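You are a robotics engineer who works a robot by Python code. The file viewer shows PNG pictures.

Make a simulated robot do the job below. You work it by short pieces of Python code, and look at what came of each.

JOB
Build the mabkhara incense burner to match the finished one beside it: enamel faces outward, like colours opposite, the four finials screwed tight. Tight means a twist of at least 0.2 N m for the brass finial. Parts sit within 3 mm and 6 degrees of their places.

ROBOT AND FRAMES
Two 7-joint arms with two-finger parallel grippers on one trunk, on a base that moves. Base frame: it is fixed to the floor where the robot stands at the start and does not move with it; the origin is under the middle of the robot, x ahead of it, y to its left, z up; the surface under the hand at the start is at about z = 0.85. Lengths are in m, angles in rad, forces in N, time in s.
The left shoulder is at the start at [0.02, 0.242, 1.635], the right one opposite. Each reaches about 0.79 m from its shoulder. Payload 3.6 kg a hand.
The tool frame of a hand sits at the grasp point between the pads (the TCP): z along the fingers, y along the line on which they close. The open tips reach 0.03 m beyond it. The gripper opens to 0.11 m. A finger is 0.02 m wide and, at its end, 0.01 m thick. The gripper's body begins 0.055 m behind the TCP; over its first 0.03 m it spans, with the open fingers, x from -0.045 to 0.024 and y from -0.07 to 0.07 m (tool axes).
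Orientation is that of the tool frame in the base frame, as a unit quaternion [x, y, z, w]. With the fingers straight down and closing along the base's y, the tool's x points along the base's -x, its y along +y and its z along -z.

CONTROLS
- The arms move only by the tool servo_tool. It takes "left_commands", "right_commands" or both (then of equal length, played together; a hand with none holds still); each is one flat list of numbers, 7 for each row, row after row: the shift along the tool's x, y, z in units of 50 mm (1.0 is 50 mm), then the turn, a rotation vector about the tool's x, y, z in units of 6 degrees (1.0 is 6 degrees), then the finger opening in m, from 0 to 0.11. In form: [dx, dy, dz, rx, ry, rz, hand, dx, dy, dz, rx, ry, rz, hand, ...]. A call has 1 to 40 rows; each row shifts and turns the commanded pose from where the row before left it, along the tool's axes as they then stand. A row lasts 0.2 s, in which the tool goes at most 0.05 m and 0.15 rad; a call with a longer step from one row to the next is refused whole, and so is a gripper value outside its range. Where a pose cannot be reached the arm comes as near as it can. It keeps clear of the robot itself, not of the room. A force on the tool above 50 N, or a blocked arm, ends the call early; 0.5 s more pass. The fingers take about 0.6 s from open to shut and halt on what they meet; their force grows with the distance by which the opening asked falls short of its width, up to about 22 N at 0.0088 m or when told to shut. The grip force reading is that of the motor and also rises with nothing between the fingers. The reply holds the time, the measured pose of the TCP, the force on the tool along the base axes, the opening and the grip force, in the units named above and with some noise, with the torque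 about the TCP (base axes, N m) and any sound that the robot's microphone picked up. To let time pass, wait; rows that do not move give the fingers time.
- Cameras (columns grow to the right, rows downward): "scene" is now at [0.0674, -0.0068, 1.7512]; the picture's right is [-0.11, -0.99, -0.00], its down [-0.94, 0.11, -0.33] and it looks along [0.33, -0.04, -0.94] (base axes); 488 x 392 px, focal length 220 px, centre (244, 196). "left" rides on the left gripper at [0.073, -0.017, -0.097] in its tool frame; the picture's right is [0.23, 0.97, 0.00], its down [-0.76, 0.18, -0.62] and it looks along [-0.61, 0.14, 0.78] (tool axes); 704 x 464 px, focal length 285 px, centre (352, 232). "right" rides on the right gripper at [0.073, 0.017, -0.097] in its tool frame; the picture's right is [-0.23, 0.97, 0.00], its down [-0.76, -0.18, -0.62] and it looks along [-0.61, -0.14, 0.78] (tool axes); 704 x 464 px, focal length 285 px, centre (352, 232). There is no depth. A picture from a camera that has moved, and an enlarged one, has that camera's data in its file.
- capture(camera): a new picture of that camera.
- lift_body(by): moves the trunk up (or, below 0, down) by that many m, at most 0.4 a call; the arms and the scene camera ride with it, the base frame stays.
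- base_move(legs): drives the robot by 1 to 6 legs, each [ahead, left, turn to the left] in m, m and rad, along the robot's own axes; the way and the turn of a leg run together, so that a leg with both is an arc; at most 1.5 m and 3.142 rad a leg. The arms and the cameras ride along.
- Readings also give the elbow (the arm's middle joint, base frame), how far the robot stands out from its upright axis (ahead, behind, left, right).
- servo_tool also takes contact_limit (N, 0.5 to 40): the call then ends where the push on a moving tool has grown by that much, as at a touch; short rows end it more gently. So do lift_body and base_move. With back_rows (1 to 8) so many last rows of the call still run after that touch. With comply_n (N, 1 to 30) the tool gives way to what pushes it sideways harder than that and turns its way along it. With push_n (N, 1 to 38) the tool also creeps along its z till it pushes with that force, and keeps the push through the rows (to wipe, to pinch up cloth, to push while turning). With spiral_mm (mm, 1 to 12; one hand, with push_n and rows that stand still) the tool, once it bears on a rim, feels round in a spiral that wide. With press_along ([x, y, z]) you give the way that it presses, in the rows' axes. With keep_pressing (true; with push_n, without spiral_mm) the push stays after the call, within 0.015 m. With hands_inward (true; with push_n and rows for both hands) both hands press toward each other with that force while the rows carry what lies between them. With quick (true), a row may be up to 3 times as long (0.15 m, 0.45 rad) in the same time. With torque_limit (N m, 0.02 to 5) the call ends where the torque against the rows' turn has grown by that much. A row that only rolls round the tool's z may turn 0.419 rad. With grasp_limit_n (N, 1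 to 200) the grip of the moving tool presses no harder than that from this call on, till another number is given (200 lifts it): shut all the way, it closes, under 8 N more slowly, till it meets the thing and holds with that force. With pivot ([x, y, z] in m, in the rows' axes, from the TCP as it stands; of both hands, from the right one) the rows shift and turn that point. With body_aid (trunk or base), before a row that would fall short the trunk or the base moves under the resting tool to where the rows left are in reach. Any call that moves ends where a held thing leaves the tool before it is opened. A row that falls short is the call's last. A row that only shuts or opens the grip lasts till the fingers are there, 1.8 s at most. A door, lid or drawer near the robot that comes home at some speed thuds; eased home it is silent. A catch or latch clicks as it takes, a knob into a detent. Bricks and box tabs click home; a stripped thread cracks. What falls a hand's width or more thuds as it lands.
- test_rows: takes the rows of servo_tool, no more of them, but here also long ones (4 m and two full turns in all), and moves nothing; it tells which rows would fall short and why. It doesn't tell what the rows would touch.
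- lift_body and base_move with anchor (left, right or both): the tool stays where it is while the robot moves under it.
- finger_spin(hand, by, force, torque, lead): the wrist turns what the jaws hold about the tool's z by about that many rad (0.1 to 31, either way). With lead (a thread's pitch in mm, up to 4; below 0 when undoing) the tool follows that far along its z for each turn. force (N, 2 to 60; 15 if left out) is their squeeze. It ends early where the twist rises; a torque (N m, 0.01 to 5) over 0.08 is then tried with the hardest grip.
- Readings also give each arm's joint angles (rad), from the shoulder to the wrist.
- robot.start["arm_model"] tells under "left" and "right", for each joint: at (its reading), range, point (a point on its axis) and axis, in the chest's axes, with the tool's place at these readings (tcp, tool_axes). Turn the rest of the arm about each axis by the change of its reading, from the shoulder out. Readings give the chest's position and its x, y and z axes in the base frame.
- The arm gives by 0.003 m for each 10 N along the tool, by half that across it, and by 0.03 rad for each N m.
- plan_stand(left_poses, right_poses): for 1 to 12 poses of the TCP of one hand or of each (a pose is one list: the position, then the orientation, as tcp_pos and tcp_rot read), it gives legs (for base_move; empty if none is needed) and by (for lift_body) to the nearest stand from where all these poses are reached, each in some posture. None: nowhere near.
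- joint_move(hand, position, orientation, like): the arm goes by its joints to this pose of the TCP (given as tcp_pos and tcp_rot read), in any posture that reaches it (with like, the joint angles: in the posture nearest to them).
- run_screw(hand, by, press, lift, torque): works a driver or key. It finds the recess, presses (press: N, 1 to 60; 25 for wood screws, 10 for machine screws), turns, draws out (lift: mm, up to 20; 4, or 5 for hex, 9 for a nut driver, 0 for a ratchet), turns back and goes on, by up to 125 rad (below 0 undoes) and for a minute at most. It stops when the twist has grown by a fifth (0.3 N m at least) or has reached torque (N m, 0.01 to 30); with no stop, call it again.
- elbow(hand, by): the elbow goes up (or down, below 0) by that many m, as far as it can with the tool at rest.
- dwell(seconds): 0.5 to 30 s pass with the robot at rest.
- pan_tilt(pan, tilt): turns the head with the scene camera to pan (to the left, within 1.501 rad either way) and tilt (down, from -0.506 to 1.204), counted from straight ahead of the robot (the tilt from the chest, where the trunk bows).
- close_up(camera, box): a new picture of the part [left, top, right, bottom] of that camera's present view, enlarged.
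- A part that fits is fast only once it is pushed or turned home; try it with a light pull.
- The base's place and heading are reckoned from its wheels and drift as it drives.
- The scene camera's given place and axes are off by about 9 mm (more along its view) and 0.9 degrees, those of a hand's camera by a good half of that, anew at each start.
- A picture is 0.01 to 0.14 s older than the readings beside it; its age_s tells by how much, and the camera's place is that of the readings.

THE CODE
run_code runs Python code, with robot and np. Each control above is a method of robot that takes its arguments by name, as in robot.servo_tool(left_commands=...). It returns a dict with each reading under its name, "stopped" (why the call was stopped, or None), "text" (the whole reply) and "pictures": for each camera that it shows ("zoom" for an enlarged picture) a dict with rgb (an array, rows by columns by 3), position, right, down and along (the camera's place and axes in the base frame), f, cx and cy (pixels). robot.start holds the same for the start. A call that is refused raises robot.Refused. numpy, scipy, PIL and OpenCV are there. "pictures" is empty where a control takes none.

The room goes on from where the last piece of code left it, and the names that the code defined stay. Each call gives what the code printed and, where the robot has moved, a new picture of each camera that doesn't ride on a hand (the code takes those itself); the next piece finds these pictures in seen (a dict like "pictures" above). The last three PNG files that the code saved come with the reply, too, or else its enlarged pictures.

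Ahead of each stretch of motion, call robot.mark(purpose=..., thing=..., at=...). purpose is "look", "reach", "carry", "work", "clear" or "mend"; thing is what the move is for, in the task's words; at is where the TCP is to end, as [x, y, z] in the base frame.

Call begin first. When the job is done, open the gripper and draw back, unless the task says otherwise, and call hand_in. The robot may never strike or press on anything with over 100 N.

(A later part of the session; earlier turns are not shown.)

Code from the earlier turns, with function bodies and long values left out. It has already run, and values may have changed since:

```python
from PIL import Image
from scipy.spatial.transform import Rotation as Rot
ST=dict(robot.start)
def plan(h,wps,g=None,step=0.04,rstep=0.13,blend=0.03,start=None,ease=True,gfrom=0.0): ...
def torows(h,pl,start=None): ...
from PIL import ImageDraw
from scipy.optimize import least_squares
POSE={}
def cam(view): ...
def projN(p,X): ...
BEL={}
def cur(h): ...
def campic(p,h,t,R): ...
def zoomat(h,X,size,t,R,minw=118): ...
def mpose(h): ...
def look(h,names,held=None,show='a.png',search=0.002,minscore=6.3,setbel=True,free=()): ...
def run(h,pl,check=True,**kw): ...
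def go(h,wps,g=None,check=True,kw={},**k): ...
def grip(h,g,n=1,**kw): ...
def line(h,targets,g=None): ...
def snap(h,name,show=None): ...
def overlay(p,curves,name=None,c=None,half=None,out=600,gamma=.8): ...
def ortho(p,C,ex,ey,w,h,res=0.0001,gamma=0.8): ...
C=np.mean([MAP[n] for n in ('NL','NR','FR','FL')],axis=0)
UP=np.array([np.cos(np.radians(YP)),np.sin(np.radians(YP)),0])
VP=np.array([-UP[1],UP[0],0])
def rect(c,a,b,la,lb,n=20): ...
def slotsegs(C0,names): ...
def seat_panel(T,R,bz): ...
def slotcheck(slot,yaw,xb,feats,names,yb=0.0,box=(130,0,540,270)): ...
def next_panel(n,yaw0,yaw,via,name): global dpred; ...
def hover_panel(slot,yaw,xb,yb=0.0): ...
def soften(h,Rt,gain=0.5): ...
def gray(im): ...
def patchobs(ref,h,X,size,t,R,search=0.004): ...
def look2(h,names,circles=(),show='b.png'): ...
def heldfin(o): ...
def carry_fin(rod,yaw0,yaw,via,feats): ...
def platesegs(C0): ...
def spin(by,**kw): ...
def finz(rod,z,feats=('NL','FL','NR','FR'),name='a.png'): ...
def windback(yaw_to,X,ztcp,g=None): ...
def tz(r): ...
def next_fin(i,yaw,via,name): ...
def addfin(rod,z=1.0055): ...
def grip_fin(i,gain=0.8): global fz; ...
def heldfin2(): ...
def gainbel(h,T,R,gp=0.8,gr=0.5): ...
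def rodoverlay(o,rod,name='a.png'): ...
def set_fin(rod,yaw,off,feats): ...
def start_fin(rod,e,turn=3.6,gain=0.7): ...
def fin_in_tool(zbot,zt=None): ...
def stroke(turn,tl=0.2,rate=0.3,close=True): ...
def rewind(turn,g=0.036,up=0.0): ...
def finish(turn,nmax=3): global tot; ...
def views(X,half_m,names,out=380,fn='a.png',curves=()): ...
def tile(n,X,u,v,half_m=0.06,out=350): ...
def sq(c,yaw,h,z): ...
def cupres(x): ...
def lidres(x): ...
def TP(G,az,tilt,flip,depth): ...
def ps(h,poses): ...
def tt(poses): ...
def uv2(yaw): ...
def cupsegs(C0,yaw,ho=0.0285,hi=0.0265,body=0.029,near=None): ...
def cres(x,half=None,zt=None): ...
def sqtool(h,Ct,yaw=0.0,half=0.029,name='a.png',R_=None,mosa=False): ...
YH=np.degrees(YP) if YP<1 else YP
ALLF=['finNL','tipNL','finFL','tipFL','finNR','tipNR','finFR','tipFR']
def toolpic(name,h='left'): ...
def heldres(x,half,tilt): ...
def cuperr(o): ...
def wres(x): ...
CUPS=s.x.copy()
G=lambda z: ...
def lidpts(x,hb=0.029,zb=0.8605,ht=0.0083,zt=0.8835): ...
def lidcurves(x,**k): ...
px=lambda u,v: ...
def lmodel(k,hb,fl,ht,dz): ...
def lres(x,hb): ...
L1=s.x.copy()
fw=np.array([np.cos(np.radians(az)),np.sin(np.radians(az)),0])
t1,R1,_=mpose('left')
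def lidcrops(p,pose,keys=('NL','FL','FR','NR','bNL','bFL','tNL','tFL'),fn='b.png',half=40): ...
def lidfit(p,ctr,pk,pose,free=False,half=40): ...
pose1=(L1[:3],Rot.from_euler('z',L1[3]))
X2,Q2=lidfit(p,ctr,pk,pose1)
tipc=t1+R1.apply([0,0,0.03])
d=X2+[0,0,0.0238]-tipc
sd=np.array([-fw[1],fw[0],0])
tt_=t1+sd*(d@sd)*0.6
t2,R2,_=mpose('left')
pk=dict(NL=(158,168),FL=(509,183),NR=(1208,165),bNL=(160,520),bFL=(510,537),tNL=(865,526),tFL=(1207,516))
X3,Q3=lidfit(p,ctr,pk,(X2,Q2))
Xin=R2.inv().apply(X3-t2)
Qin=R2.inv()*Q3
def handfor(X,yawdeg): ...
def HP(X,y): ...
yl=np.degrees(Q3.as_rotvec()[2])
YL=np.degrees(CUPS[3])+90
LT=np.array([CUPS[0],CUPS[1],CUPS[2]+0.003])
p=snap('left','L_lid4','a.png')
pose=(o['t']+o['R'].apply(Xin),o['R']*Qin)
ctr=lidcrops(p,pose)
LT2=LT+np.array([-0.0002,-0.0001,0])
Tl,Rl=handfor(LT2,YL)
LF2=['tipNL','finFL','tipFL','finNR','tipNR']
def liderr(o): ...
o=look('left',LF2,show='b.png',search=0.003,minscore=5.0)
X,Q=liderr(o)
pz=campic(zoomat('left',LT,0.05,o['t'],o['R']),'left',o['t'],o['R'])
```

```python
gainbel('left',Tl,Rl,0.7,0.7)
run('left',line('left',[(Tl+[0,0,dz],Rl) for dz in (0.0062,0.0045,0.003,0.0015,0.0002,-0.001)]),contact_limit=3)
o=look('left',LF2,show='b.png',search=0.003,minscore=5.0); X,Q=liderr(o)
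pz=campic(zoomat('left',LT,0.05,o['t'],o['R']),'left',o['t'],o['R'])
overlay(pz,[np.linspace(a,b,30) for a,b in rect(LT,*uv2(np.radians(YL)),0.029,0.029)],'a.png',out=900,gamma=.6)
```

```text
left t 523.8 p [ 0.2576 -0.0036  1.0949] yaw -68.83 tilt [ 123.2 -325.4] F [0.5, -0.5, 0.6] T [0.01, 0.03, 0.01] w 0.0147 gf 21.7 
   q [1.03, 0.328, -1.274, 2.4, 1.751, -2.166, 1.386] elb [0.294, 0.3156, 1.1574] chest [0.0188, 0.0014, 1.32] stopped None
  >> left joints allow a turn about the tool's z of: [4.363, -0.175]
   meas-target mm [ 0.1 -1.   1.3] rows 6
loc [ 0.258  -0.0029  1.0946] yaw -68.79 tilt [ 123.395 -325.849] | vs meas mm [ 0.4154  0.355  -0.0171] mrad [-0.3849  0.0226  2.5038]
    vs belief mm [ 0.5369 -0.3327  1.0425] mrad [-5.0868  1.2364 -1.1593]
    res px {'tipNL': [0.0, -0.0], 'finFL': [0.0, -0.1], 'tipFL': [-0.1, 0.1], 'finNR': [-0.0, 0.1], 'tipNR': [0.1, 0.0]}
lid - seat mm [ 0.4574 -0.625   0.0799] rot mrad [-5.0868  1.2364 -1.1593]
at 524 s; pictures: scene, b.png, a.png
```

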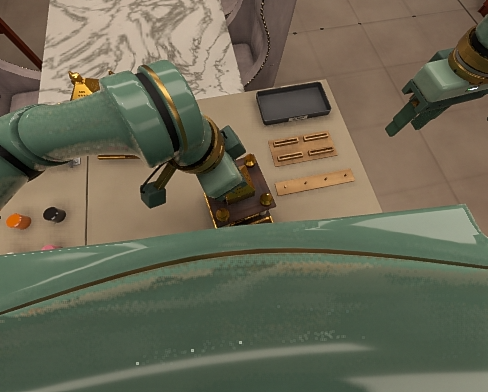

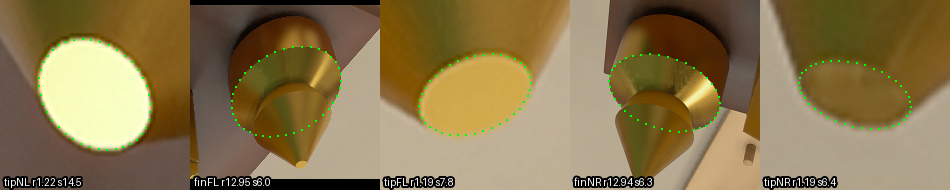

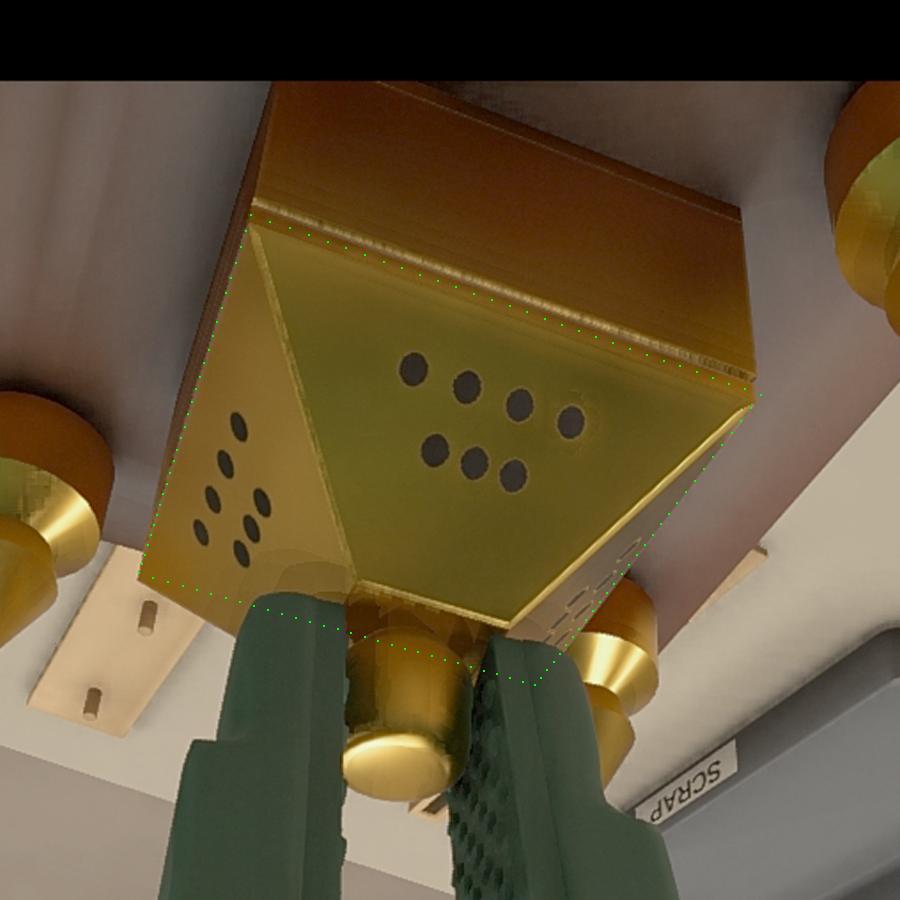

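```python
t,R=cur('left'); q=list(R.as_quat())
robot.mark(purpose='clear',thing='lid',at=[0.33,0.17,1.15])
pl=plan('left',[list(t+[0,0.003,0.032])+q,[0.28,0.06,1.145]+q,TP([0.33,0.16,1.12],-85,20,False,0.03)],g=0.04,step=0.035,blend=0.015)
tx=robot.test_rows(left_commands=torows('left',pl))['text']; print(tx)
assert 'every row' in tx
grip('left',0.04)
go('left',[list(t+[0,0.003,0.032])+q,[0.28,0.06,1.145]+q,TP([0.33,0.16,1.12],-85,20,False,0.03)],g=0.04,step=0.035,blend=0.015)
o=look('left',ALLF,show=None,search=0.003,minscore=5.0)
p=snap('left','L_fin','a.png')
pr=snap('right','R_fin','b.png')
z=robot.close_up(camera='scene',box=[60,40,300,233])['pictures']['zoom']; Image.fromarray(z['rgb']).resize((1220,980),Image.LANCZOS).save('c.png')
```

```text
every row is in reach
left t 524.3 p [ 0.2581 -0.0038  1.0945] yaw -68.83 tilt [ 123.2 -325.4] F [0.5, -0.6, 0.7] T [-0.03, 0.0, 0.01] w 0.0398 gf 0.1 
   q [1.03, 0.328, -1.272, 2.398, 1.751, -2.166, 1.384] elb [0.294, 0.3143, 1.1562] chest [0.0188, 0.0014, 1.3199] stopped None
  >> left_mean force: [-0.09, 0.02, -0.15]
  >> right_mean force: [-0.13, 0.12, -0.05]
  >> left joints allow a turn about the tool's z of: [4.363, -0.175]
   meas-target mm [ 0.1 -0.9 -0.1] rows 1
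left t 526.3 p [0.3299 0.1693 1.1482] yaw -85.49 tilt [  25.8 -334.9] F [0.4, -0.4, 0.6] T [-0.01, 0.02, -0.03] w 0.0398 gf 0.1 
   q [0.929, 0.873, -0.717, 2.351, 2.257, -2.135, 0.527] elb [0.217, 0.4679, 1.197] chest [0.0194, -0.0004, 1.3181] stopped None
  >> left joints allow a turn about the tool's z of: [4.014, -2.618]
   meas-target mm [ 0.8 -0.9  0. ] rows 8
loc [0.3293 0.1703 1.1487] yaw -85.36 tilt [  26.8233 -337.373 ] | vs meas mm [-0.7507  0.4627 -0.3845] mrad [-1.3516  0.4242  3.1815]
    vs belief mm [0.1776 0.0315 0.5468] mrad [ 3.7493  0.8829 -6.3574]
    res px {'finNL': [0.0, -0.0], 'tipNL': [0.1, -0.3], 'tipFL': [-0.4, -0.4], 'tipNR': [1.1, 5.0]}
at 526 s; pictures: scene, a.png, b.png, c.png
```

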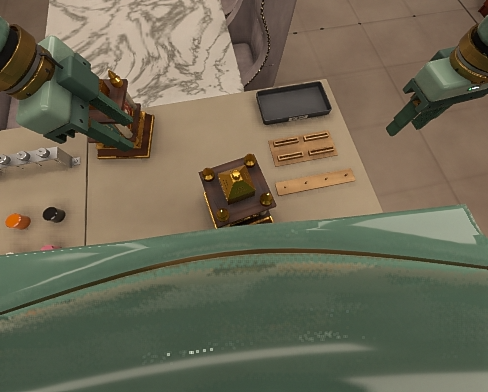

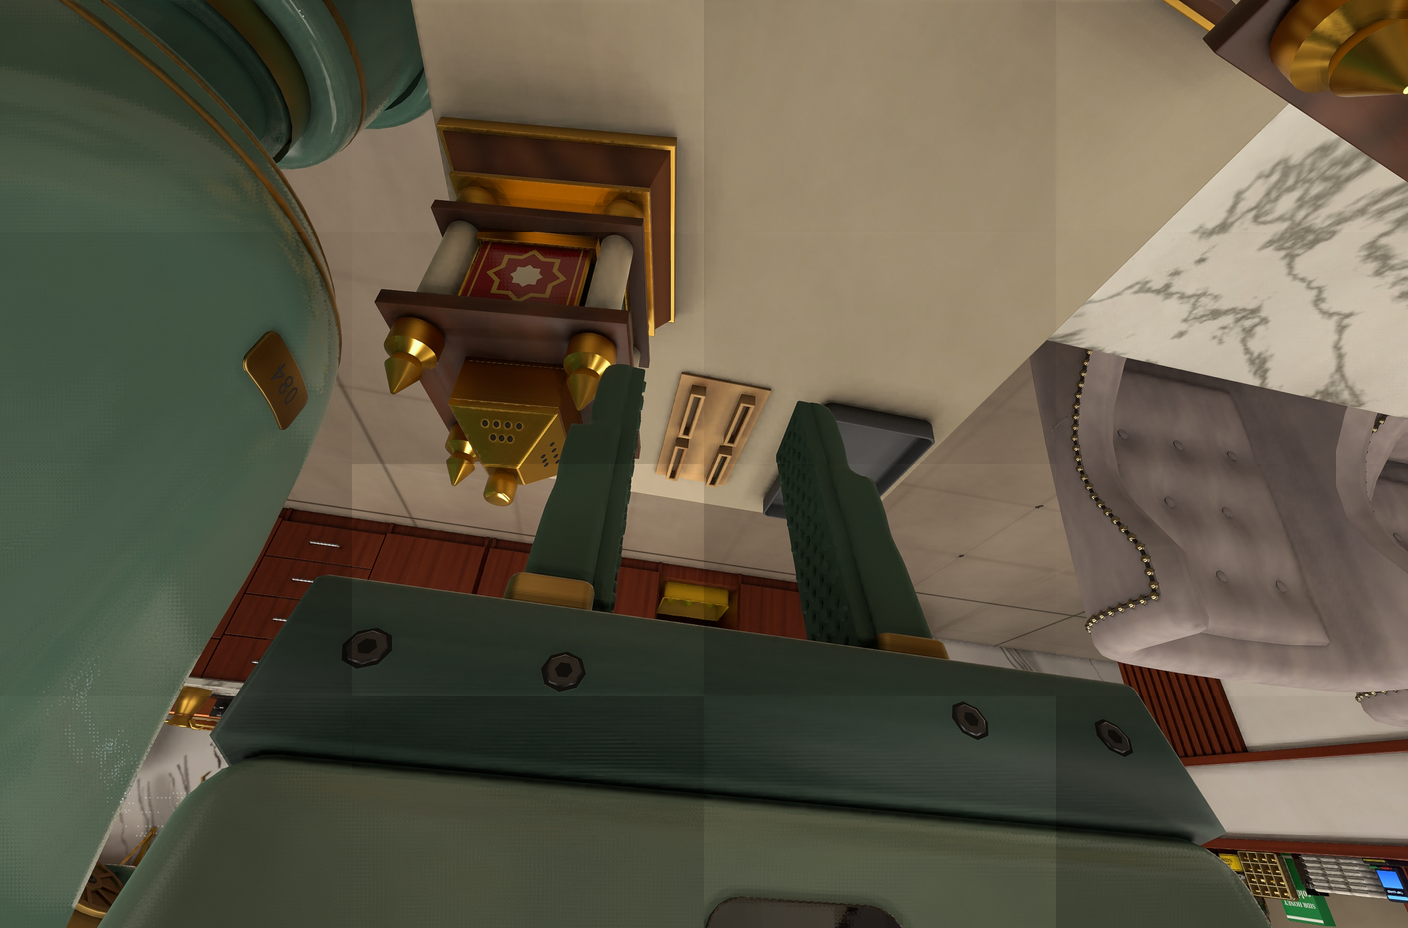

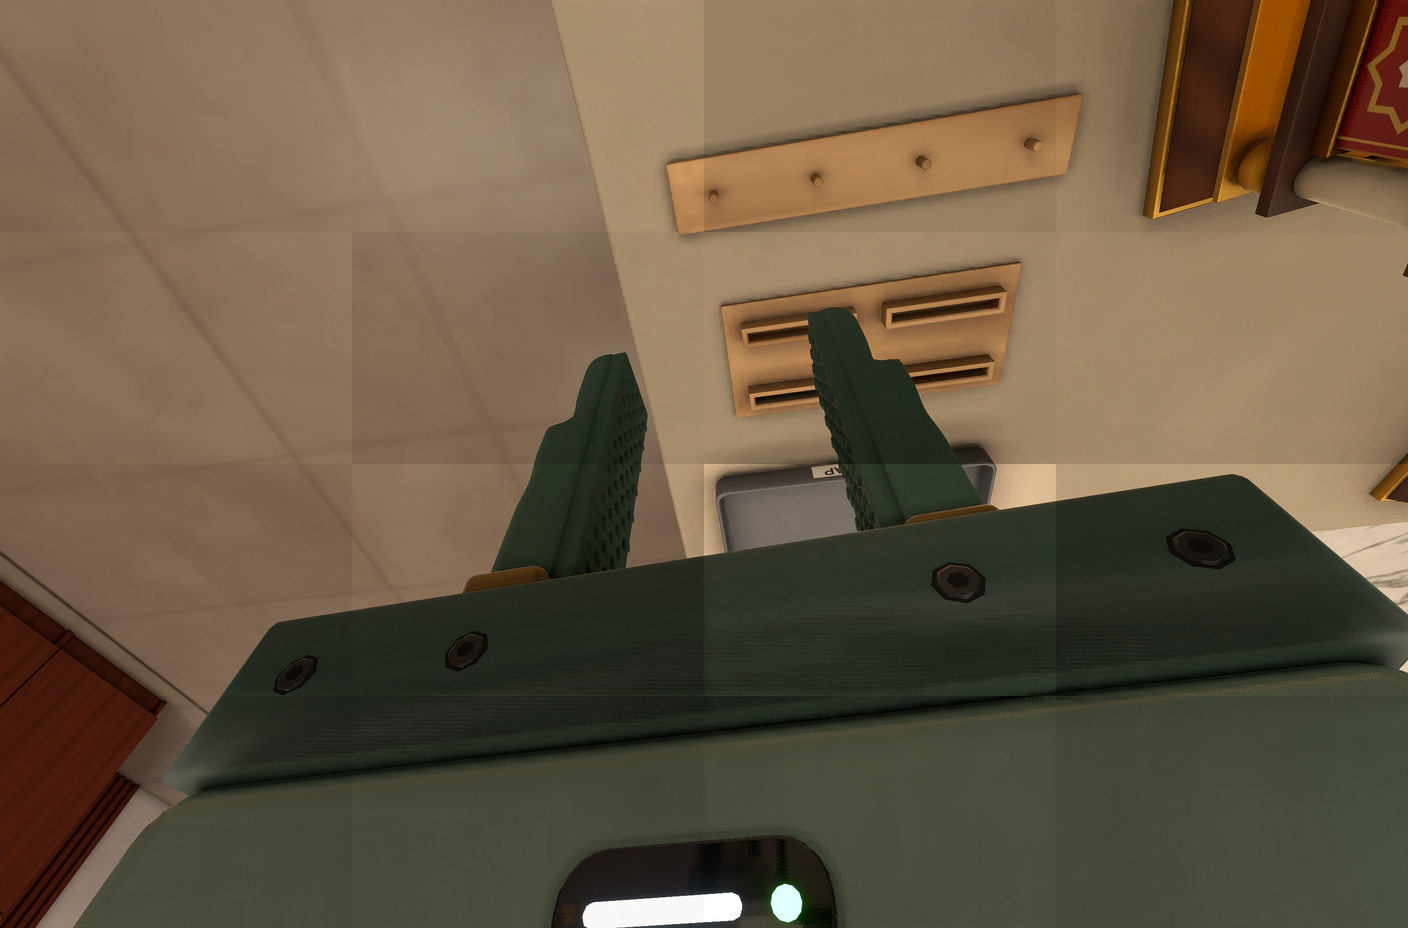

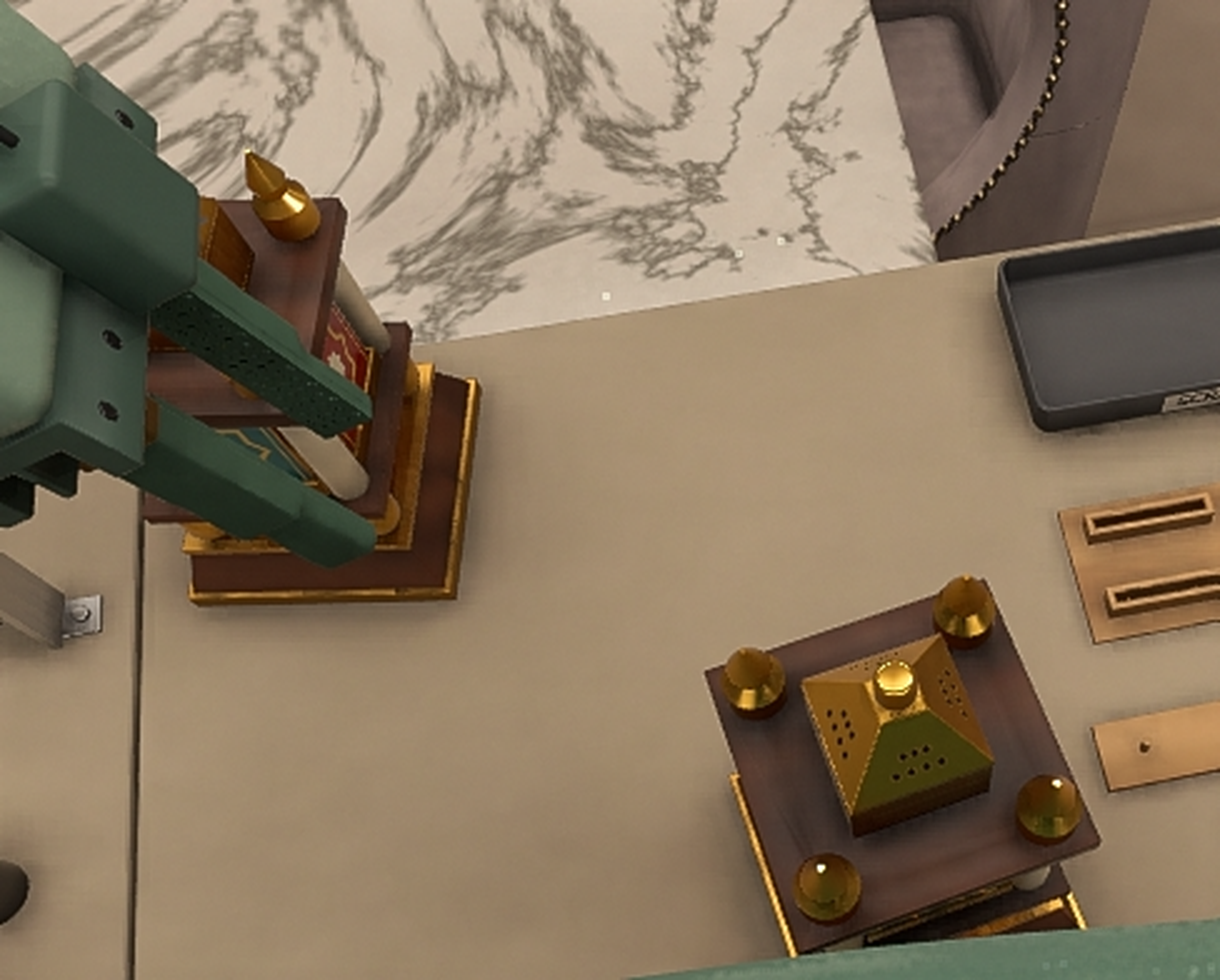

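```python
ims=[]
o=look('left',['finNL','tipNL','tipFL'],show=None,search=0.003,minscore=5.0); POSE['L_fin']=(o['t'],o['R'].as_matrix()); p=cam('L_fin')
Cc=np.array([C[0],C[1],0]); U3=np.append(UP[:2],0); V3=np.append(VP[:2],0)
im=ortho(p,Cc+V3*0.047+[0,0,0.94],-U3,[0,0,-1],0.17,0.19,res=0.0002,gamma=0.7); d=ImageDraw.Draw(im)
for u in (-0.046,0,0.046): x=im.width/2+u/0.0002; d.line([(x,0),(x,im.height)],fill=(0,255,255))
im.save('a.png')
LC=np.array([C[0],C[1],1.0378])
cv=lidcurves([C[0],C[1],np.radians(YH)],zb=1.0378,ht=0.00895,zt=1.0616)+[np.linspace(a,b,30) for a,b in rect(Cc+[0,0,1.005],U3,V3,0.029,0.029)]
overlay(p,cv,'b.png',out=900,gamma=.6)
ctr={k:projN(p,Rot.from_euler('z',np.radians(YH)).apply(lmodel(k,0.029,0.003,0.00895,0.0238))+LC) for k in('NL','FL')}
print('px per mm',p['f']/((LC-p['position'])@p['along'])/1000, ST['left_gripper_width'],ST['right_gripper_width'])
```

```text
loc [0.3294 0.1697 1.1487] yaw -85.44 tilt [  26.0637 -336.0998] | vs meas mm [-0.6041 -0.0612 -0.4498] mrad [0.0406 0.7376 1.8056]
    vs belief mm [ 0.1466 -0.5239 -0.0652] mrad [ 1.3914  0.3147 -1.3763]
    res px {'finNL': [0.0, 0.3], 'tipNL': [0.1, -0.0], 'tipFL': [-0.2, -0.4]}
px per mm 3.514046849632079 0.0398 0.0441
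at 526 s; pictures: a.png, b.png
```

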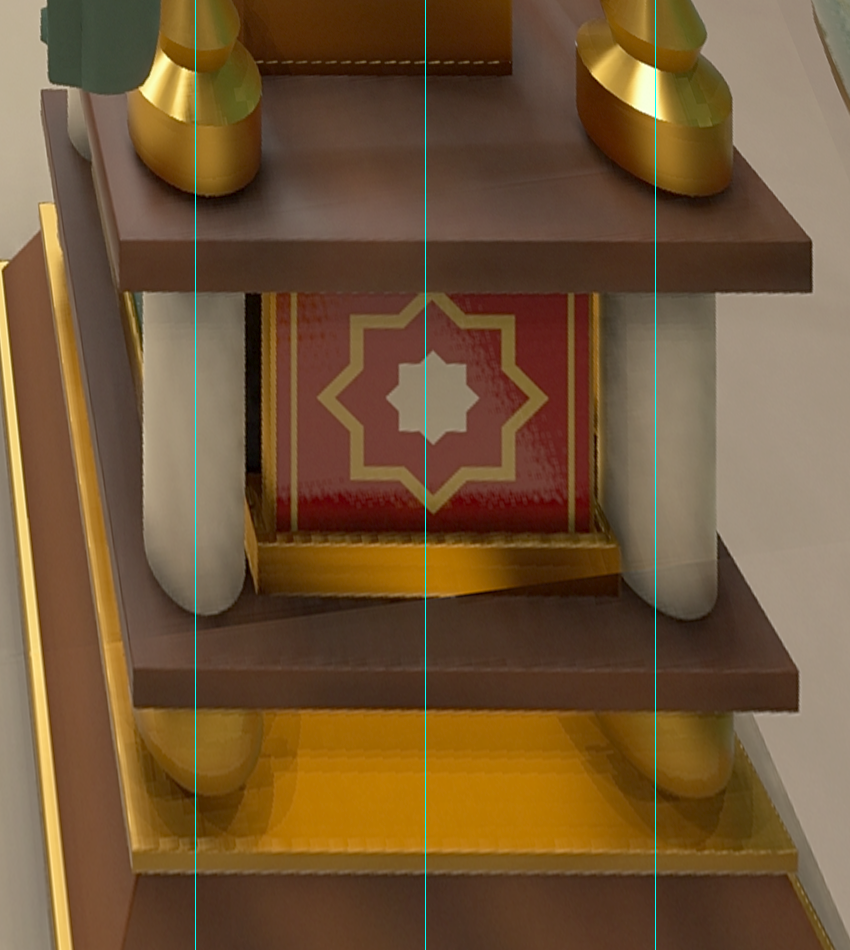

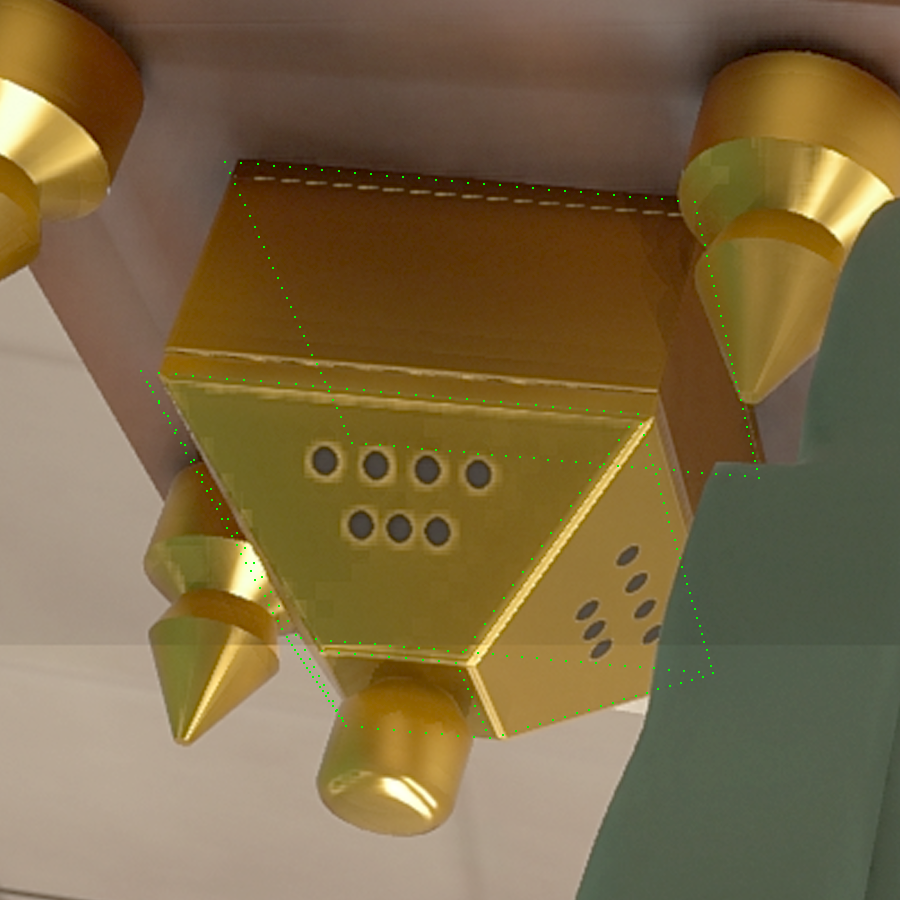

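Request:
hand_in()

```text
Handed in.
```

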